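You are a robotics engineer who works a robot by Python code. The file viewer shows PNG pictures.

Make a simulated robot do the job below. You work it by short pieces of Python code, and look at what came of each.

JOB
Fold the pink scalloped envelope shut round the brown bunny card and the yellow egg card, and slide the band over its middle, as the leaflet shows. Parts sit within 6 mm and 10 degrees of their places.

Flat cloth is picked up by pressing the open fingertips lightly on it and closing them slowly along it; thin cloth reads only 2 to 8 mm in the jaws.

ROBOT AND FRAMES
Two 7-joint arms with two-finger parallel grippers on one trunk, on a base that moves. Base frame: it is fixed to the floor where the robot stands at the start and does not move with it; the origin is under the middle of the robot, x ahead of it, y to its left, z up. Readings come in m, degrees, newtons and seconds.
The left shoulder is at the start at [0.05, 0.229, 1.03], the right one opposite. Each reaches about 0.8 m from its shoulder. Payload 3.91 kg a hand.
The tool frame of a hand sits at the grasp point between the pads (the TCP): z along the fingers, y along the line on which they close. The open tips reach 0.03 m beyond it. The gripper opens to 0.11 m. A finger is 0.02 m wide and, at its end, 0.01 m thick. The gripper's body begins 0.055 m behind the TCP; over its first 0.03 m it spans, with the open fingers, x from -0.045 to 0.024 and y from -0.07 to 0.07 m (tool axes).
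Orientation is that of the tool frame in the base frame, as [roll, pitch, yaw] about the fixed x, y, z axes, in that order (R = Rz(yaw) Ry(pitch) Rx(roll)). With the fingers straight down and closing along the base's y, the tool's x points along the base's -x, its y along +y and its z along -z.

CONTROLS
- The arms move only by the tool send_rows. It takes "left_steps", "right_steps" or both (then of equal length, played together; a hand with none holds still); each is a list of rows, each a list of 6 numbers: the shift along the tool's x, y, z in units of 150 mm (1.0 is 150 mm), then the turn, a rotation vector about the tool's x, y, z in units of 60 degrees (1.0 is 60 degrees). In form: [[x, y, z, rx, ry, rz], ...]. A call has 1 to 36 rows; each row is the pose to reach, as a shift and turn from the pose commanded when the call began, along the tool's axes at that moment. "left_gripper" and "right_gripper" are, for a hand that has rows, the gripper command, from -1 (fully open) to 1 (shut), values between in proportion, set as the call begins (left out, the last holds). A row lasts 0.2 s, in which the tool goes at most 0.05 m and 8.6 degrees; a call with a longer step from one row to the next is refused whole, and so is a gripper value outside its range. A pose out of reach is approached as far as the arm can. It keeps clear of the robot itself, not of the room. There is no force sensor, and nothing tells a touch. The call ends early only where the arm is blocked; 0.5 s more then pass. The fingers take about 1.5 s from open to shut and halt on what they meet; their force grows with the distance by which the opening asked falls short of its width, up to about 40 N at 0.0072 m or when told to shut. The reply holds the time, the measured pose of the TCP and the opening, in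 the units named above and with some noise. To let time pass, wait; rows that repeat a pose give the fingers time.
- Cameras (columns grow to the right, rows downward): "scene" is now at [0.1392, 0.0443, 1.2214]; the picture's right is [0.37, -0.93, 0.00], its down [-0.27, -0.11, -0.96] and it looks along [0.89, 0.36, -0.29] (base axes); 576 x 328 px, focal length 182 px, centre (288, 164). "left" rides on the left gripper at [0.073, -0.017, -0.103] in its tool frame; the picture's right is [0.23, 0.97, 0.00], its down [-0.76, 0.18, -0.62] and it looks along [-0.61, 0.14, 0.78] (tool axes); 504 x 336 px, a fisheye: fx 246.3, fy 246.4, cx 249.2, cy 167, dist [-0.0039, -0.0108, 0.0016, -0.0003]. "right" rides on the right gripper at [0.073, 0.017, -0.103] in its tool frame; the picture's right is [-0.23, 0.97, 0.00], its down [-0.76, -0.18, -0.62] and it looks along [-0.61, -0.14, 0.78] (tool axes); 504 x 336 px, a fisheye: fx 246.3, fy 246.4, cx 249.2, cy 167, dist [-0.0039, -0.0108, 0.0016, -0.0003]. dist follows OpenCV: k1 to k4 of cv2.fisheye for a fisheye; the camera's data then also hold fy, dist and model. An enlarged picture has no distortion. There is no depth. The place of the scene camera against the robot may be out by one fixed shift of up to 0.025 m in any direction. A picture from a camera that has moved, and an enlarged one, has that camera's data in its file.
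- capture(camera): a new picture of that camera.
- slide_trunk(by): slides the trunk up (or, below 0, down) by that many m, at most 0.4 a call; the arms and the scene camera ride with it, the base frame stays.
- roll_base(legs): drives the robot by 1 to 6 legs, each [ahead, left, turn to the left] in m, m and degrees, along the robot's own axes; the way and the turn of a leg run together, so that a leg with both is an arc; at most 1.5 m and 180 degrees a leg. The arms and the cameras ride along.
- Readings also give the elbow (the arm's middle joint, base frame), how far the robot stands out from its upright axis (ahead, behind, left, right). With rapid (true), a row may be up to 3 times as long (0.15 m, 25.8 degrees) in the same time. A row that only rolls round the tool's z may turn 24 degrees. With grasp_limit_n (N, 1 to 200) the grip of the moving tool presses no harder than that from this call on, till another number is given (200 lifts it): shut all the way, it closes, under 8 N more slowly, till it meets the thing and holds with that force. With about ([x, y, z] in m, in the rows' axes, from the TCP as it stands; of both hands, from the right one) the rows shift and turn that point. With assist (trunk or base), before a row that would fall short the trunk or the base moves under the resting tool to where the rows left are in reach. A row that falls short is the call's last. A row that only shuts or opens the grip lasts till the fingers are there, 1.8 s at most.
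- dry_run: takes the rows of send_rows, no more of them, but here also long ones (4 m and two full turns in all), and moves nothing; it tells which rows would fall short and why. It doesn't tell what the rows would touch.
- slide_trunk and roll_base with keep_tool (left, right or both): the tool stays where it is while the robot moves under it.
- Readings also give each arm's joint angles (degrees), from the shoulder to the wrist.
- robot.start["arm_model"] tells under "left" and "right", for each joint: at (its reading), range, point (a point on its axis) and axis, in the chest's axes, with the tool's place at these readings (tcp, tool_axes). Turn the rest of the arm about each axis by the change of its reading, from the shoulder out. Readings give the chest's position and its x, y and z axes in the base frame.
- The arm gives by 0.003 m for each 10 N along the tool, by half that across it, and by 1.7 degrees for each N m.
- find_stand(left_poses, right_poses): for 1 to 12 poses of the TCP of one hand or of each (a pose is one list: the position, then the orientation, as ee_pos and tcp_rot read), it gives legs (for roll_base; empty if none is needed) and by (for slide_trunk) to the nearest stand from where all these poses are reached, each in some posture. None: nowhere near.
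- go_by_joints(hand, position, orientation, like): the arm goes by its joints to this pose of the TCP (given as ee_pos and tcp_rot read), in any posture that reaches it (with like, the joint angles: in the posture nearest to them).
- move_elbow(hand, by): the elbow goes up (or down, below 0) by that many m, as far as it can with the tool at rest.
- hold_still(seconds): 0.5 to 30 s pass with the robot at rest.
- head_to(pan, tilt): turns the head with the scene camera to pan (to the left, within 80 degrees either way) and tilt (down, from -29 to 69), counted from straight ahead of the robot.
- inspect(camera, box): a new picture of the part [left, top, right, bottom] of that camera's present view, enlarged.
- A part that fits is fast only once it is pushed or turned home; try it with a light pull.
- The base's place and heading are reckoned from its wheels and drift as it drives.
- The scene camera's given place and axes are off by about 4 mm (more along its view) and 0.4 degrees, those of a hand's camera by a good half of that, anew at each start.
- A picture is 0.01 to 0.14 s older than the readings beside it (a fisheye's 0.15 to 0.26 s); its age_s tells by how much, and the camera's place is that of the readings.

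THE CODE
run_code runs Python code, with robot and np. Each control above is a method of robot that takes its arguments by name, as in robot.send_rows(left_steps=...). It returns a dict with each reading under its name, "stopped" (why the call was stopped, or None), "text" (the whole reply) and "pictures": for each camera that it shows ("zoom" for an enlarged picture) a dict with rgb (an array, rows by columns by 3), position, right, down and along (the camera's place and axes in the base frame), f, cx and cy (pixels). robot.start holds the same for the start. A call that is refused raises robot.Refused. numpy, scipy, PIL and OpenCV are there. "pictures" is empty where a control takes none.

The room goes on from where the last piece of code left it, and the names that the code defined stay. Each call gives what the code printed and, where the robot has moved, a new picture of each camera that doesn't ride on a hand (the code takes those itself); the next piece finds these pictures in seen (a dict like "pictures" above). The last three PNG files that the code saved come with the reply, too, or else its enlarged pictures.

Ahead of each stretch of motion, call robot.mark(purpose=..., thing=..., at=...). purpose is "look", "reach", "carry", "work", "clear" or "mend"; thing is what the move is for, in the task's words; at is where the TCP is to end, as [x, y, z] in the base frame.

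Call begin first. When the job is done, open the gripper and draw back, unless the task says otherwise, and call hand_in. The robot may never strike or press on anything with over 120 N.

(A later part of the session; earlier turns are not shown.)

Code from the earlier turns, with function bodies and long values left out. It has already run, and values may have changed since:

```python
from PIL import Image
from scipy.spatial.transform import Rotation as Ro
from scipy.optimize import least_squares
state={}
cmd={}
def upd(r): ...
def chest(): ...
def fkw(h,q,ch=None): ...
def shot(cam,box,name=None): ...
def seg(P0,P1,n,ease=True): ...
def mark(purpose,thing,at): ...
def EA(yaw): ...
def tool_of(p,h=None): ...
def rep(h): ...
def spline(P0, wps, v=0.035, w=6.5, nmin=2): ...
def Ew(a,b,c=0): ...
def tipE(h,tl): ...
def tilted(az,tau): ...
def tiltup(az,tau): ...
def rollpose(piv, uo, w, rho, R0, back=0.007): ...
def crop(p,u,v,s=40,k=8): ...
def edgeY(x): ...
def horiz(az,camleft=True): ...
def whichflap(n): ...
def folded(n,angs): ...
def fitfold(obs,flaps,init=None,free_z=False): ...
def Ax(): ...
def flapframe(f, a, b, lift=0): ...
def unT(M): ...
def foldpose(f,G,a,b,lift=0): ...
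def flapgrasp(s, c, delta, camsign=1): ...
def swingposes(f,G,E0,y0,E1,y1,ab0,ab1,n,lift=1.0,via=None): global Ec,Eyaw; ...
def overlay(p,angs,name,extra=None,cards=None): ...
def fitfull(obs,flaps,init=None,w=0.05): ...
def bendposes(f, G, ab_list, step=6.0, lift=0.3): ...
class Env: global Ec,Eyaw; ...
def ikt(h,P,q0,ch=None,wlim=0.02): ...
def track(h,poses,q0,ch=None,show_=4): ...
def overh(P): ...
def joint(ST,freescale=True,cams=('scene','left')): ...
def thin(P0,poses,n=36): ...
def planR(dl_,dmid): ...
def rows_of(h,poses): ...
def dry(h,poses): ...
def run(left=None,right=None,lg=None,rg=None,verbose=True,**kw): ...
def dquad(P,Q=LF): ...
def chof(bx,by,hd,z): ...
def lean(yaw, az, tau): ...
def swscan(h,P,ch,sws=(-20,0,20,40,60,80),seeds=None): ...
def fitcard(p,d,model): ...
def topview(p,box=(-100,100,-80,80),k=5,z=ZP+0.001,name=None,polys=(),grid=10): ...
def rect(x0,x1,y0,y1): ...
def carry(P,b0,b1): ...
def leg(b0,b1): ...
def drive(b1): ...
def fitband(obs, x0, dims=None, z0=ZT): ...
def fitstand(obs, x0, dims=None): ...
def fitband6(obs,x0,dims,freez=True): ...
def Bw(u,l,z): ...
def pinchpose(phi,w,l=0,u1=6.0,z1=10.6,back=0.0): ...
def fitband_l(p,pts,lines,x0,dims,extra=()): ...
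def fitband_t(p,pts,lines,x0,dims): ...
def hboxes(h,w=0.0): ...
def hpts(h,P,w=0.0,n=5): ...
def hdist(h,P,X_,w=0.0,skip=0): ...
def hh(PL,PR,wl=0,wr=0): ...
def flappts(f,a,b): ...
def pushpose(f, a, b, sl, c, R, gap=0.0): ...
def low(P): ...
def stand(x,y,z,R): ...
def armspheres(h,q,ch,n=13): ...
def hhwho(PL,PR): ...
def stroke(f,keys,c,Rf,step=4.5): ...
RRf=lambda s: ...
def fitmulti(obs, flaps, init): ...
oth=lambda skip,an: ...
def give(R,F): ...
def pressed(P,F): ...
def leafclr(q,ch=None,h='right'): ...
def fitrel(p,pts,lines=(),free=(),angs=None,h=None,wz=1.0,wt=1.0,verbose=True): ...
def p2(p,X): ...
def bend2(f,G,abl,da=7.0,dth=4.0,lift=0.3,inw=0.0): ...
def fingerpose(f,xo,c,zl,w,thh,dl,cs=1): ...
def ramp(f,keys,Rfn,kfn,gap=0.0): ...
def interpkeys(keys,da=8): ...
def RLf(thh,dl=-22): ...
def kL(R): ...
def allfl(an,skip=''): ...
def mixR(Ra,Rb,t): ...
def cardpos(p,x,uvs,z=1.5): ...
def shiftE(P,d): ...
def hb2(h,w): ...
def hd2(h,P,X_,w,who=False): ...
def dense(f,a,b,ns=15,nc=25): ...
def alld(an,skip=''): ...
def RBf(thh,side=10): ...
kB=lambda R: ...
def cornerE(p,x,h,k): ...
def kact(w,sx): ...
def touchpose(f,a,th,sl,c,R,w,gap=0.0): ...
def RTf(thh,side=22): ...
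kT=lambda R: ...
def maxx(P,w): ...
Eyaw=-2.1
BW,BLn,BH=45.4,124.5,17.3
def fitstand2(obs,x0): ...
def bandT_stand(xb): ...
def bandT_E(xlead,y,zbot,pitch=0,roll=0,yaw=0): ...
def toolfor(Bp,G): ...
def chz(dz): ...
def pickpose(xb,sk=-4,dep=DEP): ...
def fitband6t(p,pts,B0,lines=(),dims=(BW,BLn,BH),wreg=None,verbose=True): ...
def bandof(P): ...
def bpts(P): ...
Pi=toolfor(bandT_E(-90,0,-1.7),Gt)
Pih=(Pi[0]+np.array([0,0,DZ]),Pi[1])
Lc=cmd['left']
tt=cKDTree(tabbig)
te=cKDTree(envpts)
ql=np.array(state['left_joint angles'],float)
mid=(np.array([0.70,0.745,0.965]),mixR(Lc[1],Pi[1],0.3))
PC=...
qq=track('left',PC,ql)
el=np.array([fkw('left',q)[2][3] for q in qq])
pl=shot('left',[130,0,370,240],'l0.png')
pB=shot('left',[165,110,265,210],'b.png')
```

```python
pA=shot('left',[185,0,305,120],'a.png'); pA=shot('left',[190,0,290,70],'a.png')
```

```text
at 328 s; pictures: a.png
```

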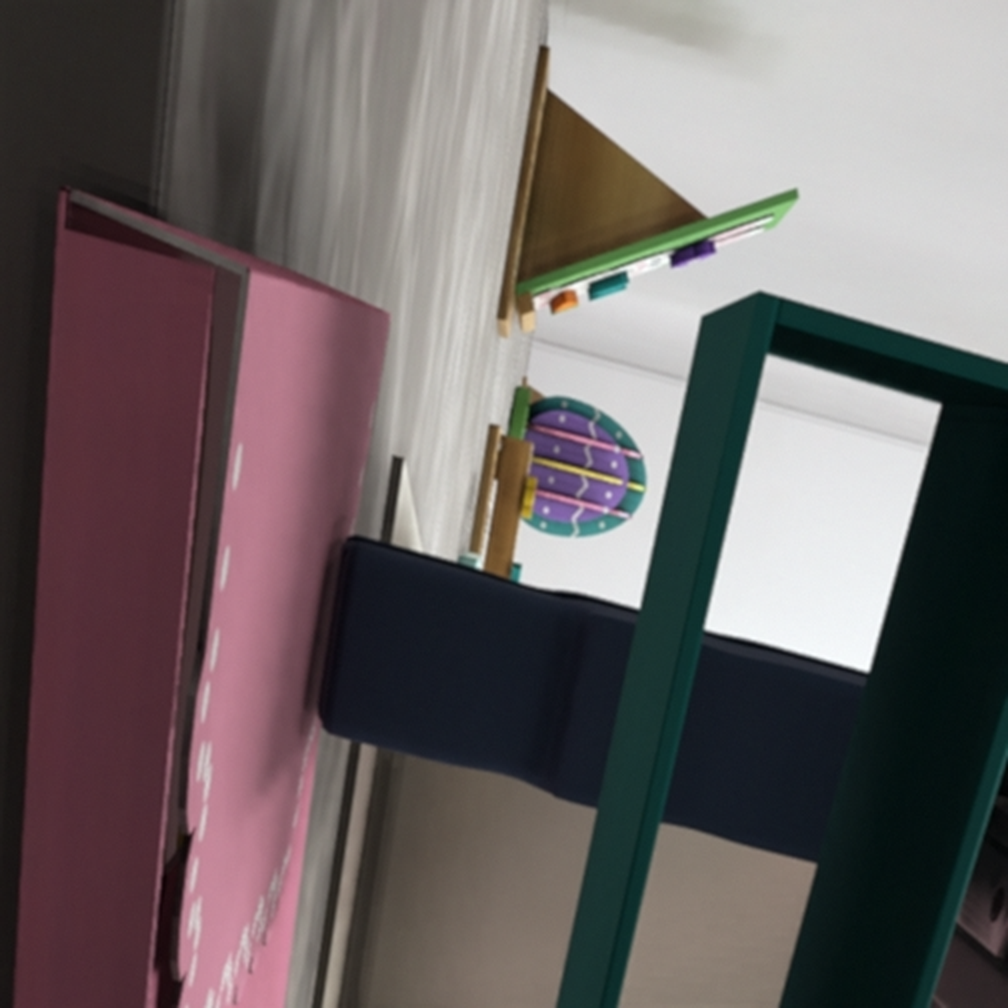

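```python
def fitenv(obs,wz=0.3,wt=1.0,hfree=True,h0=(13.8,12.7),lines=(),verbose=True):
    def pt(n,x):
        hT,hB=x[6],x[7]
        return np.array({'TLb':(-75,59,0),'BLb':(-75,-59,0),'TRb':(75,59,0),'BRb':(75,-59,0),'TLt':(-73.7,58.0,hT),'TRt':(73.7,58.0,hT),'BLt':(-73.7,-58.8,hB),'BRt':(73.7,-58.8,hB)}[n] if isinstance(n,str) else n,float)
    def un(x): return Ew(*x[:3]),EA(Eyaw+x[3])@Ro.from_rotvec(np.radians([x[4],x[5],0])).as_matrix()
    def f(x):
        O,A=un(x); r=[]
        for p,d in obs:
            sc=330.0/p['f'] if 'f' in p else 1
            for n,uv in d.items(): r+=list((p2(p,O+A@pt(n,x)/1000)-uv)/2)
        for p,n0,n1,uv in lines:
            a=p2(p,O+A@pt(n0,x)/1000); b=p2(p,O+A@pt(n1,x)/1000); d=(b-a)/np.linalg.norm(b-a); r.append((d[0]*(uv[1]-a[1])-d[1]*(uv[0]-a[0]))/2)
        return np.r_[r,x[2]*wz,x[4]*wt,x[5]*wt,x[:2]*0.05,x[3]*0.3,(x[6:8]-h0)*(1 if hfree else 100)]
    s=least_squares(f,np.r_[np.zeros(6),h0]); sd=np.sqrt(np.diag(np.linalg.pinv(s.jac.T@s.jac)))
    if verbose: print('env dx,dy,dz,yaw,rx,ry,hT,hB',s.x.round(2),'sd',sd.round(2),'rms %.2f'%np.sqrt(np.mean(s.fun**2)))
    return un(s.x)
def fitbandm(obs,B0,lines=(),wreg=0.02,dims=None,verbose=True):
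    def loc(k,dm):
        i=dm[3] if len(k)>3 else 0.0
        return np.array([k[0]*dm[0]/2,k[1]*(dm[1]/2-i),k[2]*(dm[2]/2-i)])/1000
    d0=np.array([BW,BLn,BH,1.0])
    def un(x): return (B0[0]+B0[1]@x[:3]/1000,B0[1]@Ro.from_rotvec(np.radians(x[3:6])).as_matrix())
    def f(x):
        B=un(x); dm=d0+x[6:]; r=[]
        for p,d in obs:
            for k,uv in d.items(): r+=list((p2(p,B[0]+B[1]@loc(k,dm))-uv)/2)
        for p,k0_,k1_,uv in lines:
            a=p2(p,B[0]+B[1]@loc(k0_,dm)); b=p2(p,B[0]+B[1]@loc(k1_,dm)); d=(b-a)/np.linalg.norm(b-a); r.append((d[0]*(uv[1]-a[1])-d[1]*(uv[0]-a[0]))/2)
        return np.r_[r,x[:6]*wreg,x[6:]*(np.array(dims) if dims is not None else 100)]
    s=least_squares(f,np.zeros(10)); sd=np.sqrt(np.diag(np.linalg.pinv(s.jac.T@s.jac)))
    if verbose: print('band d(u,l,n,ru,rl,rn)',s.x[:6].round(2),'dims',(d0+s.x[6:]).round(2),'sd',sd.round(2),'rms %.2f'%np.sqrt(np.mean(s.fun**2)))
    return un(s.x)
def relband(B,E_):
    O,A=E_; lead=A.T@(B[0]+B[1]@np.array([BW/2000,0,-BH/2000])-O)*1000
    rv=Ro.from_matrix(A.T@B[1]).as_rotvec(degrees=True)
    print('band lead-bottom in env',lead.round(2),'roll,pitch,yaw',rv.round(2)); return lead,rv
Em=fitenv([(pA,{'TLb':(60,187),'TLt':(249,268),'TRt':(390,313)}),(pB,{'BLb':(133,471),'BLt':(273,473)})])
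Pt=tool_of(pA,'left'); B0_=bandof(Pt)
Bm=fitbandm([(pA,{(-1,1,-1):(760,292),(1,1,-1):(701,317),(1,1,1,'i'):(942,405),(-1,1,-1,'i'):(777,305)}),(pB,{(1,-1,1,'i'):(790,692)}),(pl,{(-1,1,1):(696,203),(-1,1,-1):(560,164),(1,1,-1):(540,174),(1,-1,1,'i'):(481,766)})],B0_,
  lines=[(pB,(-1,1,1),(-1,-1,1),(844,935)),(pl,(-1,1,1),(-1,-1,1),(499,845)),(pl,(-1,1,1),(-1,-1,1),(612,480)),(pA,(1,1,-1),(1,-1,-1),(555,1005)),(pA,(-1,1,-1,'i'),(-1,-1,-1,'i'),(628,1005)),(pA,(1,1,1,'i'),(1,-1,1,'i'),(786,1005))],dims=[1,1,1,3])
relband(Bm,Em); relband(B0_,Em)
```

```text
env dx,dy,dz,yaw,rx,ry,hT,hB [-4.7  -0.92  0.32  0.09  0.08  0.29 12.68 11.48] sd [0.25 0.12 0.18 0.09 0.1  0.11 0.18 0.23] rms 1.35
band d(u,l,n,ru,rl,rn) [ 1.41 -0.35 -0.2   0.45  0.17 -0.53] dims [ 44.45 124.84  17.39   0.71] sd [1.28 0.44 0.17 0.07 0.19 0.13 0.8  0.97 0.2  0.06] rms 1.42
band lead-bottom in env [-85.37  -1.18  42.03] roll,pitch,yaw [ 0.63  0.13 -0.57]
band lead-bottom in env [-86.75  -0.7   42.3 ] roll,pitch,yaw [ 0.18 -0.04 -0.05]
at 328 s; pictures: none, as the robot has not moved
```

```python
zc0=chest()[0][2]
r=robot.slide_trunk(by=-0.044,keep_tool='right'); upd(r); print(r['stopped'], chest()[0][2]-zc0)
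cmd['left']=(cmd['left'][0]+np.array([0,0,-0.044]),cmd['left'][1])
print(state['left_ee_pos'],cmd['left'][0],state['right_ee_pos'],cmd['right'][0])
rep('left');rep('right')
print('leaf',leafclr(np.array(state['right_joint angles'])))
ps=shot('scene',[215,125,315,200],'s0.png'); pl=shot('left',[130,0,370,240],'l0.png'); pr=shot('right',[20,40,240,260],'r0.png')
```

```text
None -0.044399999999999995
[0.7912, 0.8123, 0.868] [0.7922 0.8118 0.8685] [0.8152, 0.6217, 0.9022] [0.8148 0.6212 0.8999]
left cam-pose [0.7927 0.8115 0.8694] err mm [ 0.5 -0.3  1. ] rerr [ 0.27 -0.3   0.07]
right cam-pose [0.8158 0.6191 0.9014] err mm [ 1.  -2.1  1.5] rerr [ 0.06  0.02 -0.09]
leaf 0.03154144634870186
at 330 s; pictures: scene, s0.png, l0.png, r0.png
```

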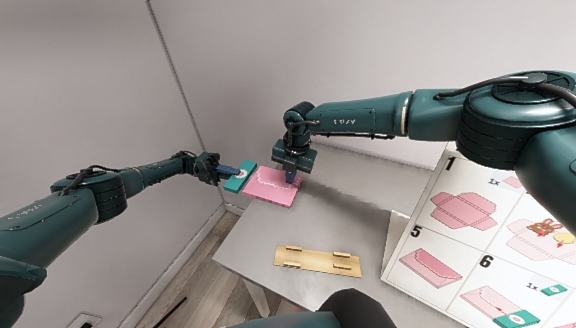

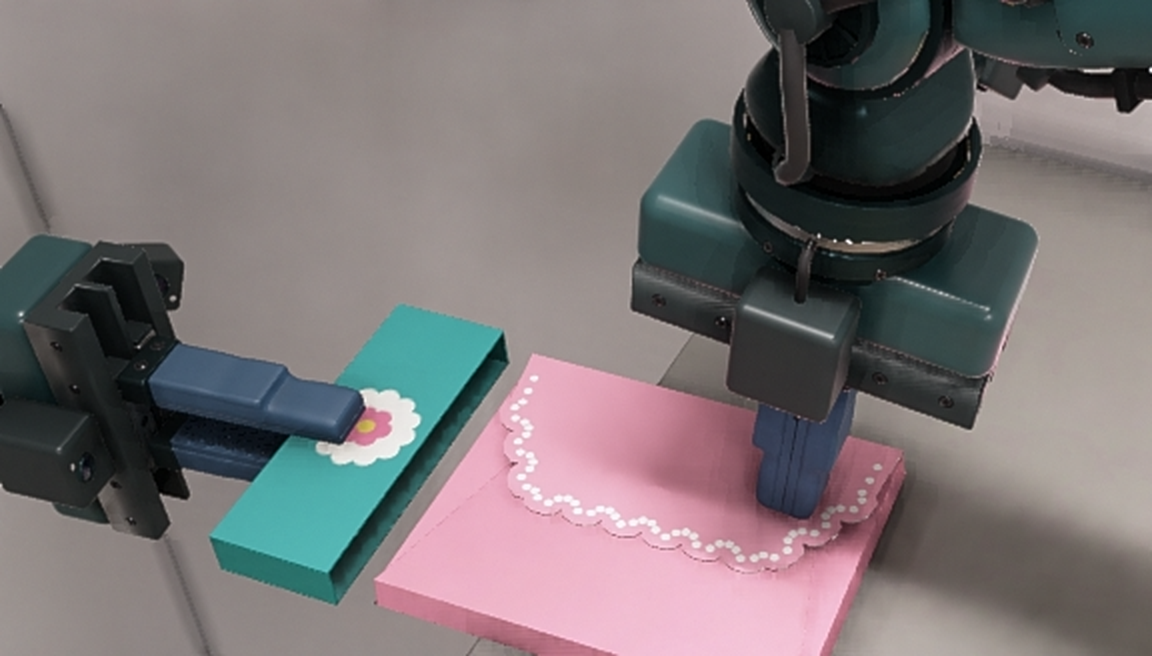

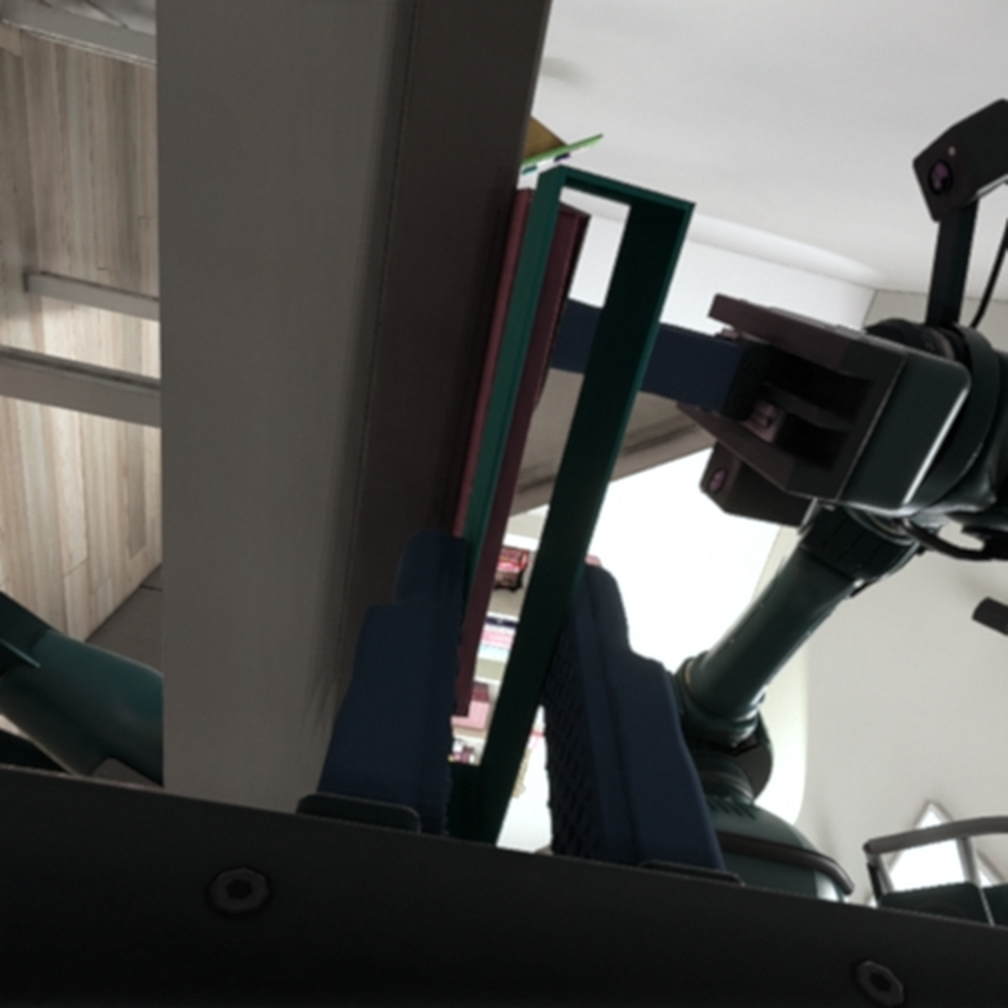

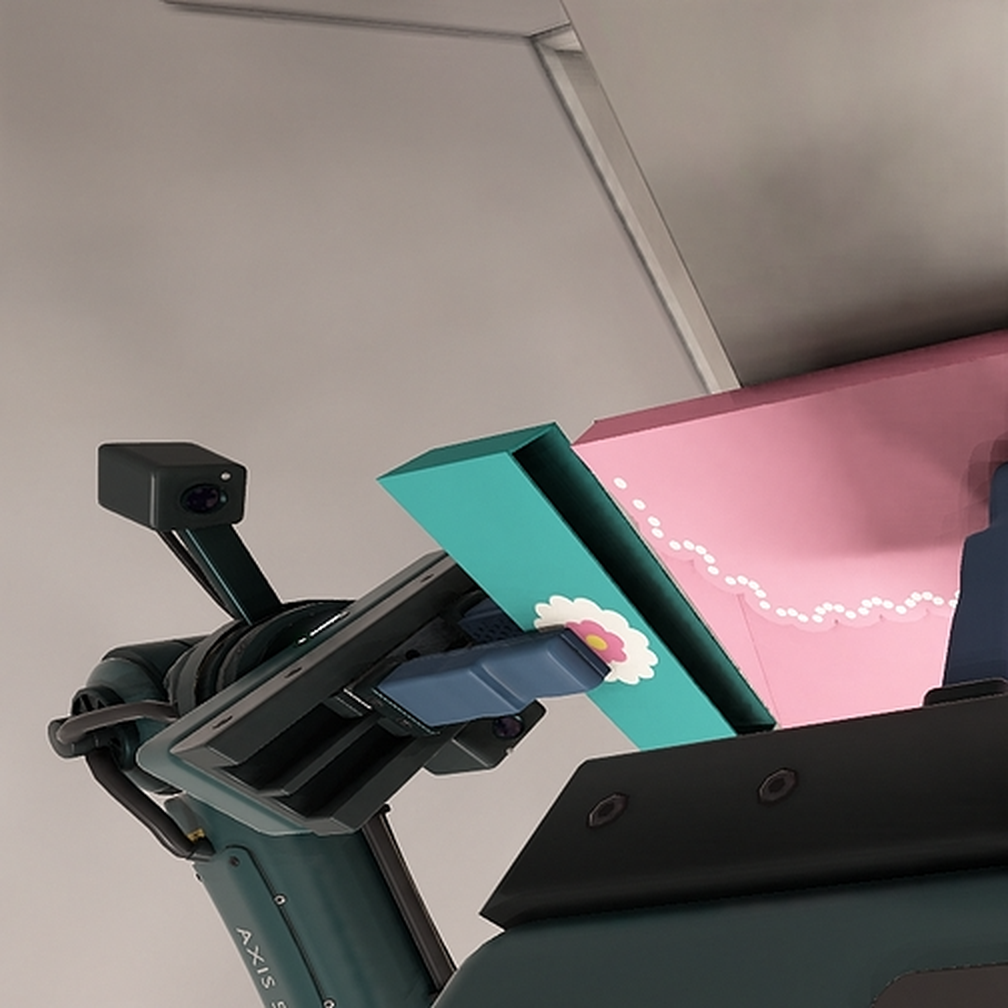

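```python
zl1=shot('left',[228,12,308,92],'a.png'); zl2=shot('left',[205,125,285,205],'b.png'); zr=shot('right',[95,125,215,225],'c.png')
from PIL import ImageEnhance
for n in ('a.png','b.png'):
    im=np.asarray(Image.open(n).convert('RGB')).astype(float)/255; Image.fromarray((im**0.55*255).astype(np.uint8)).save(n)
```

```text
at 330 s; pictures: c.png, a.png, b.png
```

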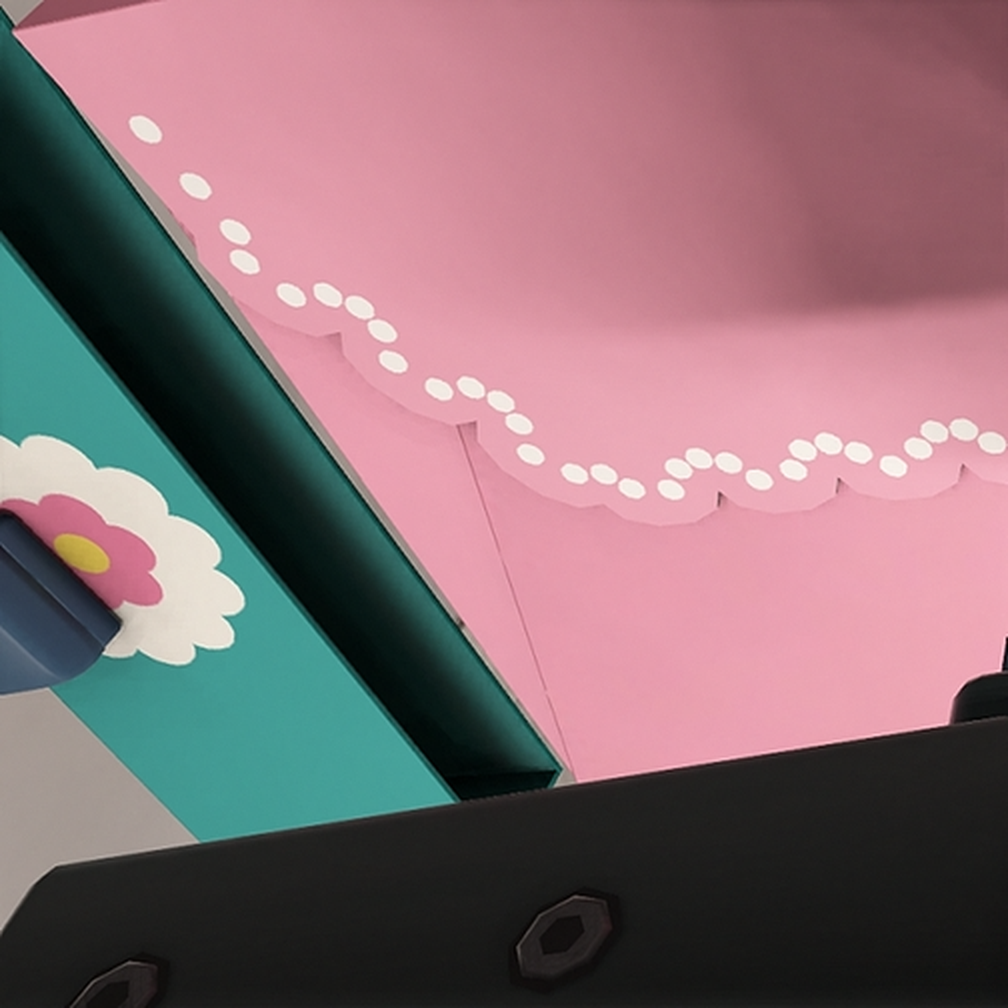

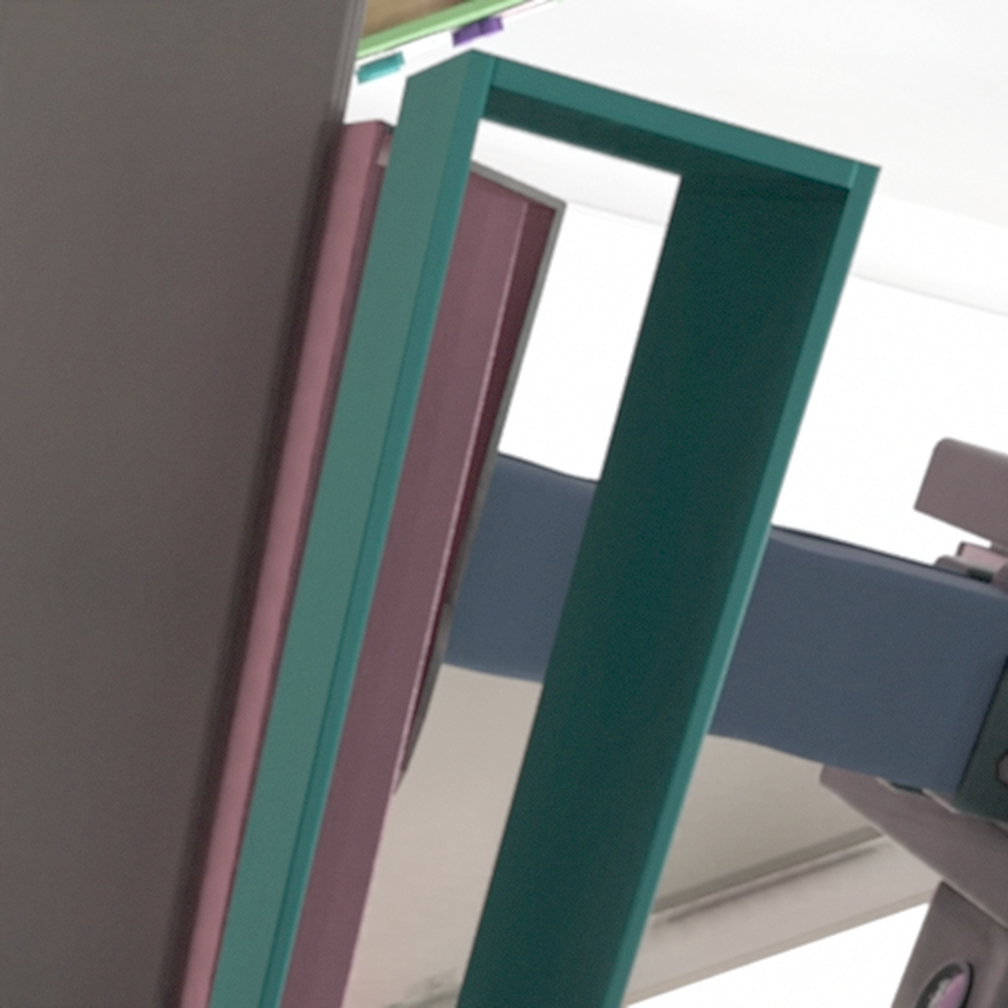

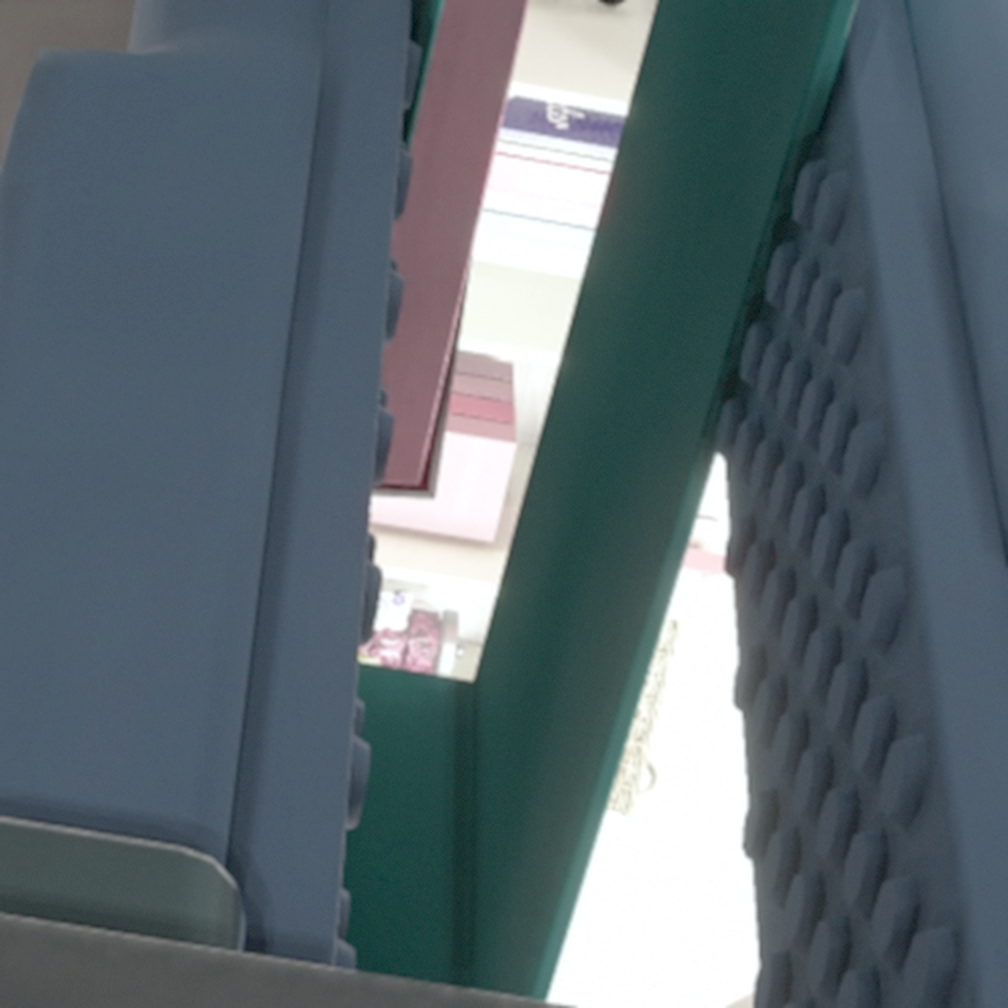

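```python
zs=shot('scene',[205,152,305,212],'d.png')
```

```text
at 330 s; pictures: d.png
```

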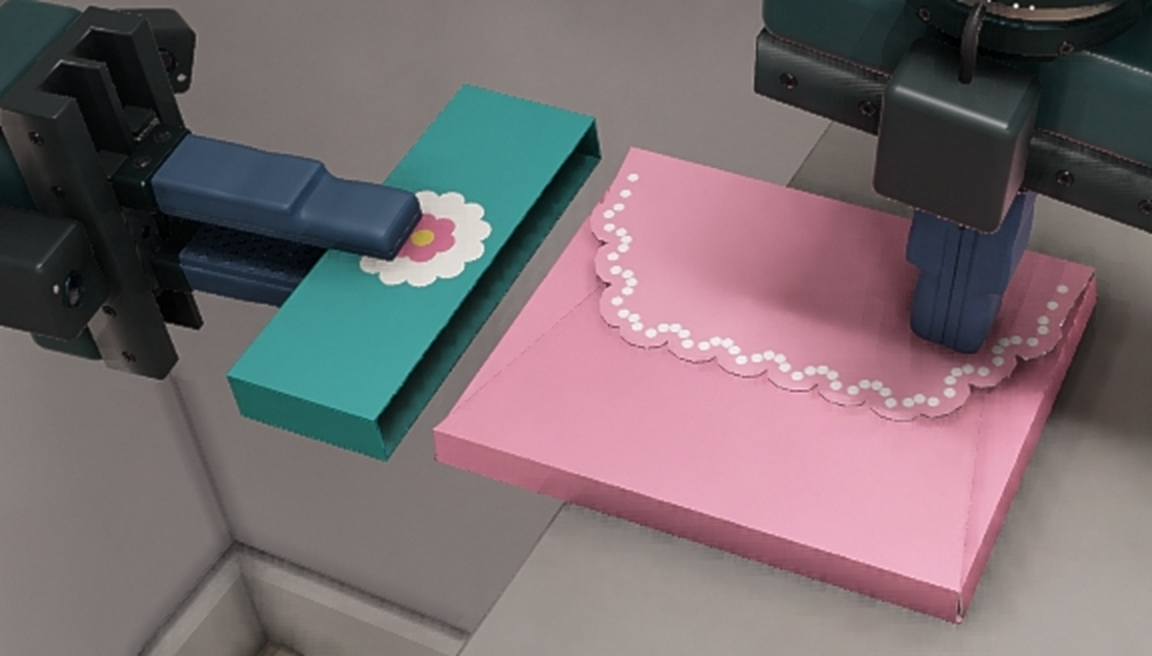

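```python
def joint2(groups,x0b=(-87,0,-2,0,0,0),shape=None,verbose=True):
    """groups: list of (weight,[(p,envpts,bandpts,envlines,bandlines)],bandflag) sharing one camera offset each"""
    sh0=np.array([13.2,12.0,BW,BLn,BH,0.9,58.0,58.8]) if shape is None else np.array(shape)
    shw=np.array([1,1,2,2,3,5,2,2.]) if shape is None else np.ones(8)*50
    def ept(n,s):
        return np.array({'TLb':(-75,59,0),'BLb':(-75,-59,0),'TRb':(75,59,0),'BRb':(75,-59,0),'TLt':(-73.7,s[6],s[0]),'TRt':(73.7,s[6],s[0]),'BLt':(-73.7,-s[7],s[1]),'BRt':(73.7,-s[7],s[1])}[n],float)
    def bpt(k,s,xb_):
        i=s[5] if len(k)>3 else 0.0
        l=np.array([(k[0]-1)*s[2]/2,k[1]*(s[3]/2-i),s[4]/2+k[2]*(s[4]/2-i)])
        return xb_[:3]+Ro.from_rotvec(np.radians(xb_[3:])).apply(l)
    def f(x):
        xb_=x[:6]; s=sh0+x[6:14]; r=[]
        for gi,(w,items) in enumerate(groups):
            c=x[14+6*gi:20+6*gi]; O=Ew(*c[:3]); A=EA(Eyaw)@Ro.from_rotvec(np.radians(c[3:])).as_matrix()
            for p,ep,bp,el_,bl_ in items:
                pr_=lambda e:p2(p,O+A@e/1000)
                for n,uv in ep.items(): r+=list((pr_(ept(n,s))-uv)*w)
                for k,uv in bp.items(): r+=list((pr_(bpt(k,s,xb_))-uv)*w)
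                for fn,ls in ((lambda n:ept(n,s),el_),(lambda k:bpt(k,s,xb_),bl_)):
                    for a_,b_,uv in ls:
                        a=pr_(fn(a_)); b=pr_(fn(b_)); d=(b-a)/np.linalg.norm(b-a); r.append((d[0]*(uv[1]-a[1])-d[1]*(uv[0]-a[0]))*w)
            r+=list(c*np.array([.25,.25,.35,1.5,1.5,1.5]))
        return np.r_[r,x[6:14]*shw,(xb_-x0b)*np.array([.02,.02,.02,.3,.3,.3])]
    s=least_squares(f,np.r_[x0b,np.zeros(8+6*len(groups))]); sd=np.sqrt(np.diag(np.linalg.pinv(s.jac.T@s.jac)))
    sh=sh0+s.x[6:14]; xb_=s.x[:6]
    if verbose:
        print('band lead-bottom',xb_[:3].round(2),'roll,pitch,yaw',xb_[3:].round(2),'sd',sd[:6].round(2),'rms %.2f'%np.sqrt(np.mean(s.fun**2)))
        print('shape',sh.round(2),'cams',s.x[14:].reshape(-1,6).round(1).tolist())
        for nm,k in (('far',1),('near',-1)):
            lo=bpt((1,k,-1,'i'),sh,xb_); hi=bpt((1,k,1,'i'),sh,xb_)
            print(nm,'gap x %.1f  side clr %.2f  under %.2f  over %.2f'%(-75-lo[0],abs(lo[1])-59.2,-lo[2],hi[2]-(sh[0] if k>0 else sh[1])))
    return xb_,sh
I_='i'
gL=(0.5,[(zl1,{'TLb':(380,120),'TLt':(566,204)},{(-1,1,-1):(474,49),(-1,1,1):(880,167),(1,1,-1):(408,78),(1,1,1,I_):(680,177),(-1,1,-1,I_):(490,86),(-1,1,1,I_):(848,190)},[],
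     [((-1,1,1),(-1,-1,1),(622,1005)),((1,1,1,I_),(1,-1,1,I_),(458,1005)),((-1,1,-1,I_),(-1,-1,-1,I_),(282,1005)),((1,1,-1),(1,-1,-1),(207,1005))]),
   (zl2,{'BLt':(433,496)},{(1,-1,1,I_):(475,682)},[],[((-1,1,1),(-1,-1,1),(548,995))])])
gL0=(0.5,[(pA,{'TLb':(60,187),'TLt':(249,268),'TRt':(390,313)},{},[],[]),(pB,{'BLb':(133,471),'BLt':(273,473)},{},[],[])])
gS=(0.8,[(zs,{'TLt':(632,148),'BLt':(435,429),'BLb':(436,460),'BRt':(958,592),'BRb':(961,623),'TRt':(1092,268)},{(-1,1,1):(463,85),(1,1,1):(596,118),(1,1,-1):(601,158),(-1,-1,1):(228,378),(-1,-1,-1):(242,416),(1,-1,1):(376,421),(1,-1,-1):(386,460)},[],[])])
gR=(0.8,[(pr,{'TLt':(574,445),'TLb':(597,420)},{(-1,1,1):(376,478),(1,1,1):(510,451),(1,1,-1):(556,423),(-1,1,-1):(426,451)},[('TLb','TRb',(1005,330))],[((-1,1,1),(-1,-1,1),(638,748))]),(zr,{'TLt':(13,32)},{(1,-1,-1):(563,770)},[],[])])
xb_,SH=joint2([gL,gL0,gS,gR])
_=joint2([gL,gL0]); _=joint2([gS,gR])
```

```text
band lead-bottom [-86.64  -1.43  -0.05] roll,pitch,yaw [ 0.63  0.06 -0.2 ] sd [0.23 0.15 0.17 0.13 0.35 0.15] rms 0.83
shape [ 12.5   11.47  45.79 124.95  17.17   0.96  57.47  57.93] cams [[-3.1, 1.9, -0.0, 0.0, -0.1, 0.2], [-5.8, -0.5, 0.6, 0.1, 0.3, 0.2], [-0.3, -1.3, 1.7, 0.6, 0.1, 0.1], [3.7, 3.1, -0.8, 0.3, 0.1, 0.2]]
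far gap x 11.4  side clr 0.87  under -1.59  over 4.34
near gap x 11.9  side clr 3.76  under -0.24  over 4.01
band lead-bottom [-87.54  -1.36  -0.25] roll,pitch,yaw [0.67 0.04 0.22] sd [0.98 0.29 0.22 0.15 0.64 0.6 ] rms 0.55
shape [ 12.43  11.41  44.95 124.66  17.29   0.99  57.41  57.98] cams [[-2.6, 1.4, -0.1, 0.0, 0.0, -0.2], [-5.8, -0.5, 0.6, 0.1, 0.3, 0.2]]
far gap x 12.8  side clr 0.76  under -1.46  over 4.34
near gap x 12.3  side clr 3.50  under -0.03  over 3.93
band lead-bottom [-86.83  -1.54   0.46] roll,pitch,yaw [ 0.75 -0.14 -0.27] sd [0.36 0.31 0.53 0.34 0.46 0.22] rms 0.78
shape [ 13.34  12.2   45.88 125.04  16.68   0.9   57.7   58.39] cams [[-0.5, -0.7, 0.5, 0.4, 0.3, 0.2], [4.0, 2.9, -1.6, 0.4, 0.5, 0.1]]
far gap x 11.5  side clr 0.86  under -2.16  over 3.70
near gap x 12.1  side clr 3.97  under -0.55  over 3.24
at 330 s; pictures: none, as the robot has not moved
```

```python
def moveband(P,cur,tgt):
    """cur,tgt = (x,y,z,roll,pitch,yaw) of band lead-bottom in E"""
    A=EA(Eyaw); Rc_=A@Ro.from_rotvec(np.radians(cur[3:])).as_matrix(); Rt_=A@Ro.from_rotvec(np.radians(tgt[3:])).as_matrix()
    D=Rt_@Rc_.T
    return (Ew(*tgt[:3])+D@(P[0]-Ew(*cur[:3])),D@P[1])
cur=xb_.copy(); tgt=np.array([-78.5,0,-2.55,0.2,0.0,0.0])
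Pn=moveband(cmd['left'],cur,tgt)
mark('carry','band',moveband(cmd['left'],cur,np.array([-12,0,0.5,0,0,0.]))[0])
rows=seg(cmd['left'],Pn,4)
r=run(left=rows+[rows[-1]])
rep('left')
zl1=shot('left',[228,12,308,92],'a.png'); zl2=shot('left',[205,125,285,205],'b.png'); zs=shot('scene',[205,152,305,212],'d.png')
def bright(n,g=0.55):
    im=np.asarray(Image.open(n).convert('RGB')).astype(float)/255; Image.fromarray((im**g*255).astype(np.uint8)).save(n)
bright('a.png');bright('b.png')
```

```text
t 330.7 chest [0.327, 0.4773, 1.1587]
left p [0.7937 0.804  0.8649] err mm [ 0.5  0.4 -1. ] rpy [89.5, -0.4, 2.3] rerr [ 0.07 -0.25 -0.14] w 0.0171 q [54.9, 39.2, -81.4, 33.1, -8.4, 100.1, -31.0] el [0.5377, 0.9116, 1.0164]
left cam-pose [0.7916 0.804  0.8665] err mm [-1.7  0.4  0.6] rerr [ 0.2  -0.33 -0.02]
at 331 s; pictures: scene, d.png, a.png, b.png
```

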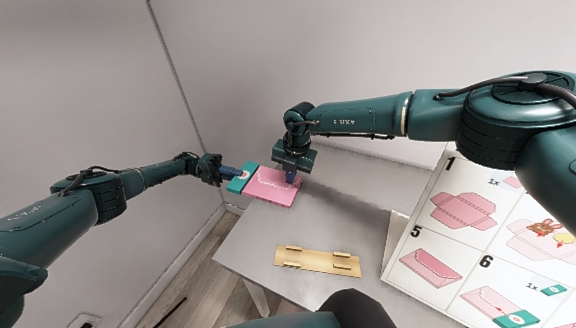

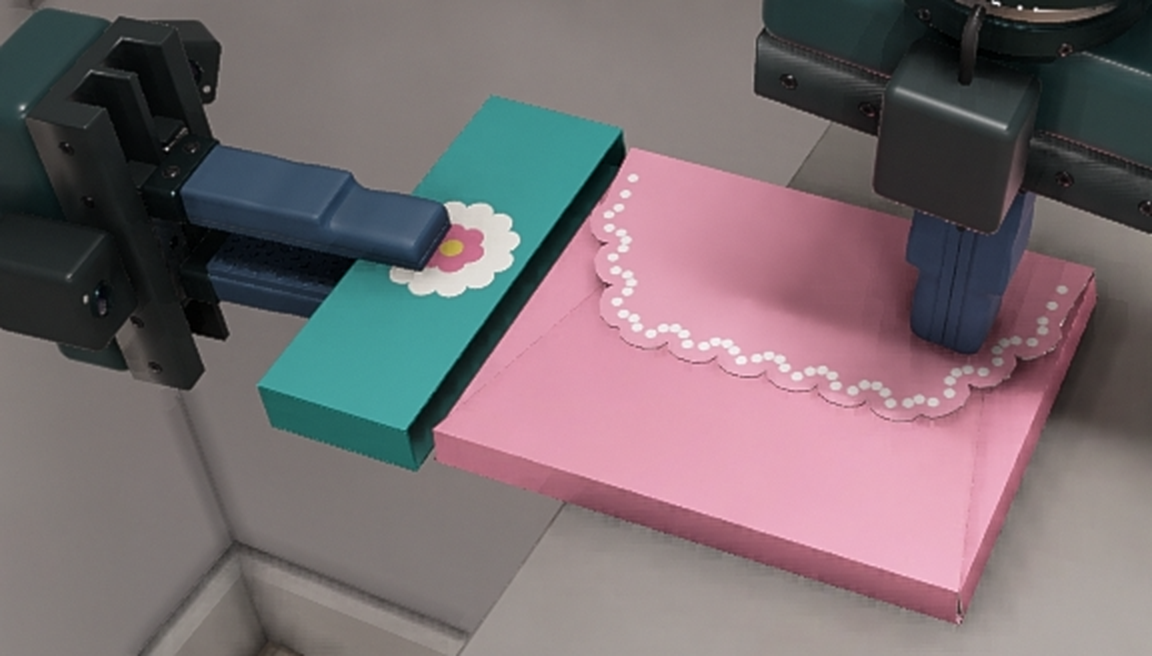

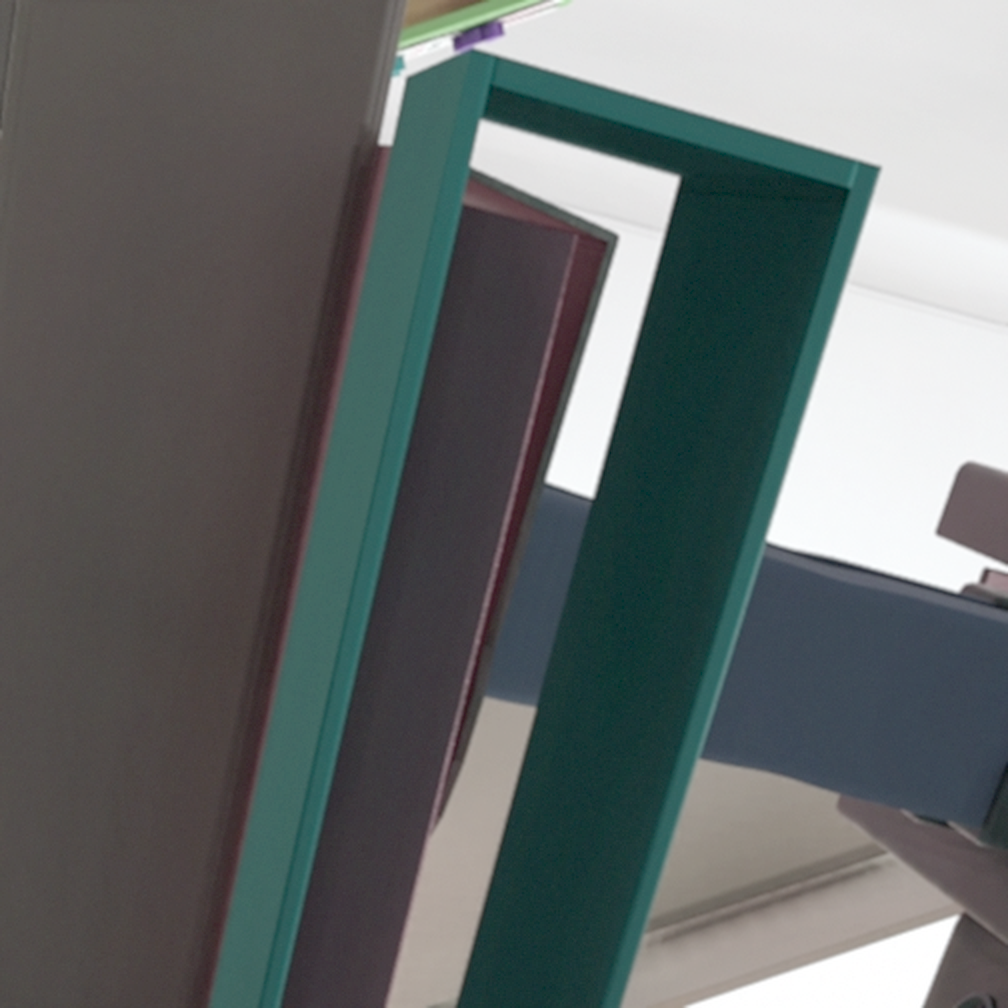

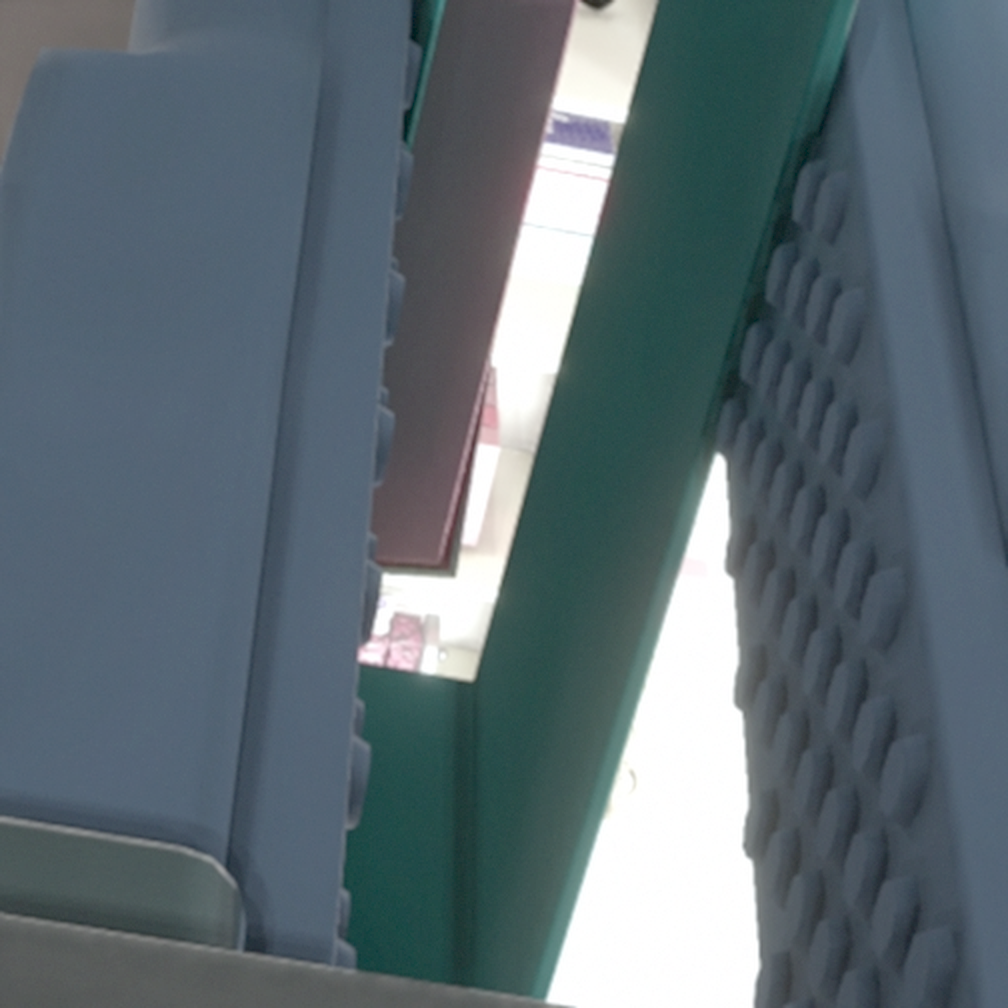

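```python
bandL1={(-1,1,-1):(474,49),(-1,1,1):(880,167),(1,1,-1):(408,78),(1,1,1,I_):(680,177),(-1,1,-1,I_):(490,86),(-1,1,1,I_):(848,190)}
bandL1l=[((-1,1,1),(-1,-1,1),(622,1005)),((1,1,1,I_),(1,-1,1,I_),(458,1005)),((-1,1,-1,I_),(-1,-1,-1,I_),(282,1005)),((1,1,-1),(1,-1,-1),(207,1005))]
gL=(0.5,[(zl1,{'TLt':(618,235)},bandL1,[('TLb','TLt',(471,167))],bandL1l),(zl2,{'BLt':(454,575)},{(1,-1,1,I_):(475,682)},[],[((-1,1,1),(-1,-1,1),(548,995))])])
gS=(0.8,[(zs,{'TLt':(632,148),'BLt':(435,429),'BLb':(436,460),'BRt':(958,592),'BRb':(961,623),'TRt':(1092,268)},{(-1,1,1):(492,96),(1,1,1):(623,129),(-1,-1,1):(258,388),(-1,-1,-1):(271,426),(1,-1,1):(407,430),(1,-1,-1):(416,470)},[],[])])
xb_,_=joint2([gL,gS],x0b=tgt,shape=SH)
```

```text
band lead-bottom [-78.71  -0.59  -2.17] roll,pitch,yaw [ 0.27 -0.45 -0.29] sd [0.28 0.09 0.12 0.1  0.4  0.19] rms 0.69
shape [ 12.5   11.48  45.79 124.95  17.17   0.96  57.47  57.92] cams [[-3.4, 0.5, -1.2, 0.0, 0.2, 0.5], [-0.2, -1.0, 1.3, 0.6, -0.1, -0.0]]
far gap x 3.4  side clr 1.72  under 0.92  over 1.83
near gap x 4.0  side clr 2.91  under 1.50  over 2.27
at 331 s; pictures: none, as the robot has not moved
```

```python
cur=np.array([-78.7,-0.55,-2.2,0.25,-0.2,-0.25]); tgt=np.array([-64,0,-2.45,0.2,-0.2,0.0])
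L_=cmd['left']
rows=[moveband(L_,cur,np.r_[x_,tgt[1:]]) for x_ in (-77.5,-76,-74.3,-72.3,-70,-67.5,-65.2,-64)]
r=run(left=rows+[rows[-1]])
rep('left');rep('right')
zl1=shot('left',[228,12,308,92],'a.png'); zs=shot('scene',[205,152,305,212],'d.png'); pr=shot('right',[20,40,240,260],'r0.png'); bright('a.png')
```

```text
t 332.6 chest [0.3271, 0.4774, 1.1587]
left p [0.7913 0.7904 0.8641] err mm [-1.7  1.5 -1.6] rpy [89.4, 0.2, 3.0] rerr [-0.06  0.3   0.31] w 0.0171 q [53.8, 41.0, -81.0, 39.2, -8.0, 95.3, -30.4] el [0.5314, 0.9209, 1.0162]
left cam-pose [0.7918 0.7904 0.8648] err mm [-1.2  1.5 -0.9] rerr [-0.04  0.17  0.46]
right cam-pose [0.8173 0.6192 0.9017] err mm [ 2.5 -2.   1.8] rerr [-0.14 -0.03 -0.21]
at 333 s; pictures: scene, d.png, r0.png, a.png
```

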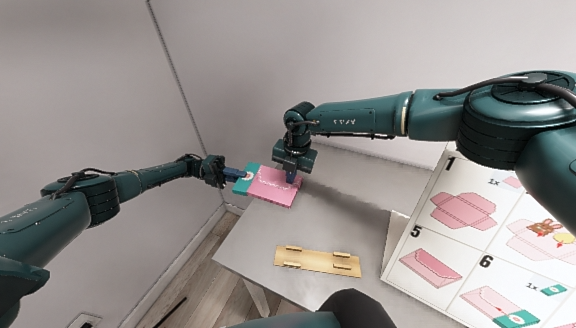

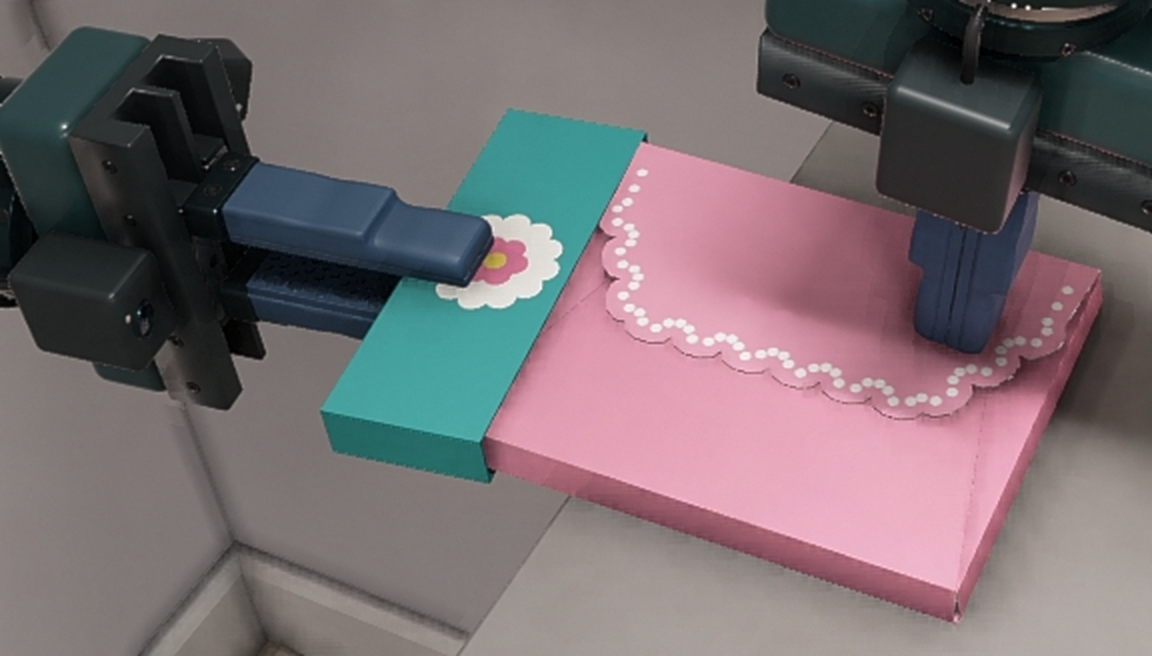

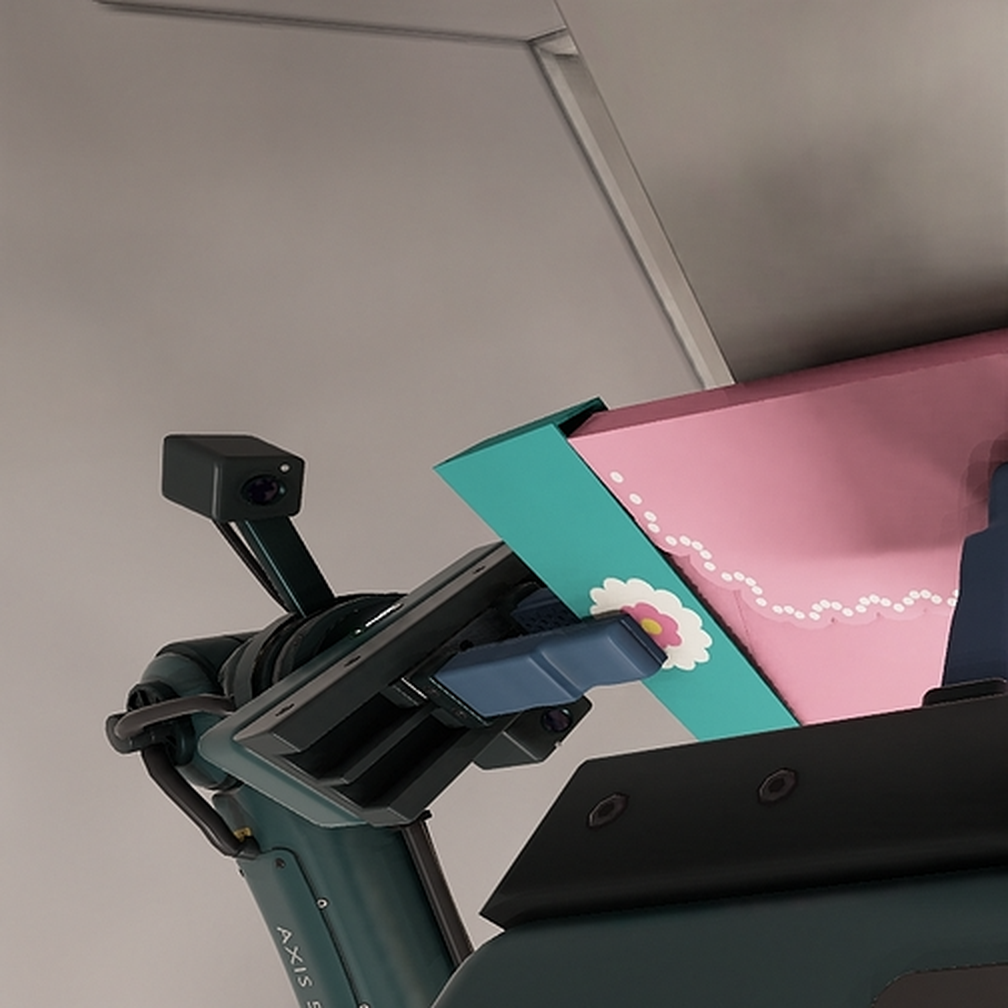

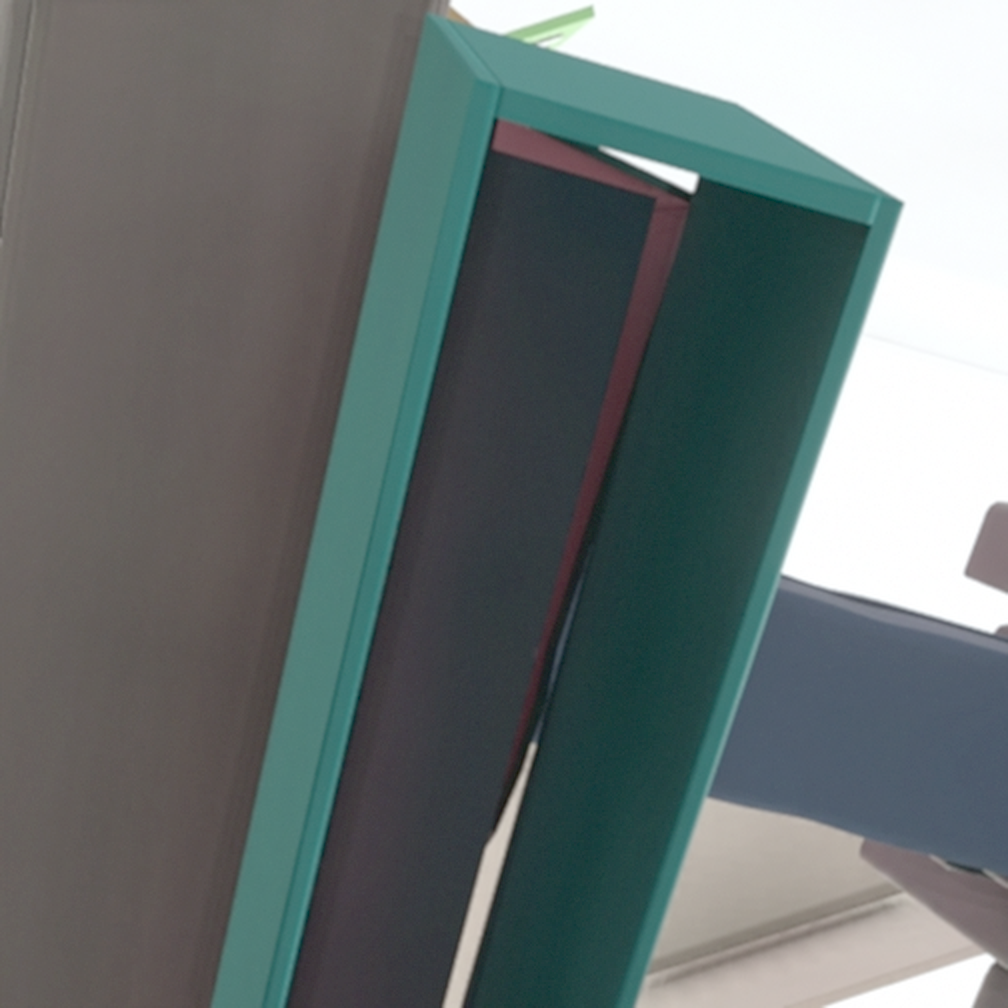

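```python
zr=shot('right',[105,95,165,155],'c.png'); zl2=shot('left',[205,125,285,205],'b.png'); bright('b.png'); bright('c.png',0.7)
```

```text
at 333 s; pictures: b.png, c.png
```

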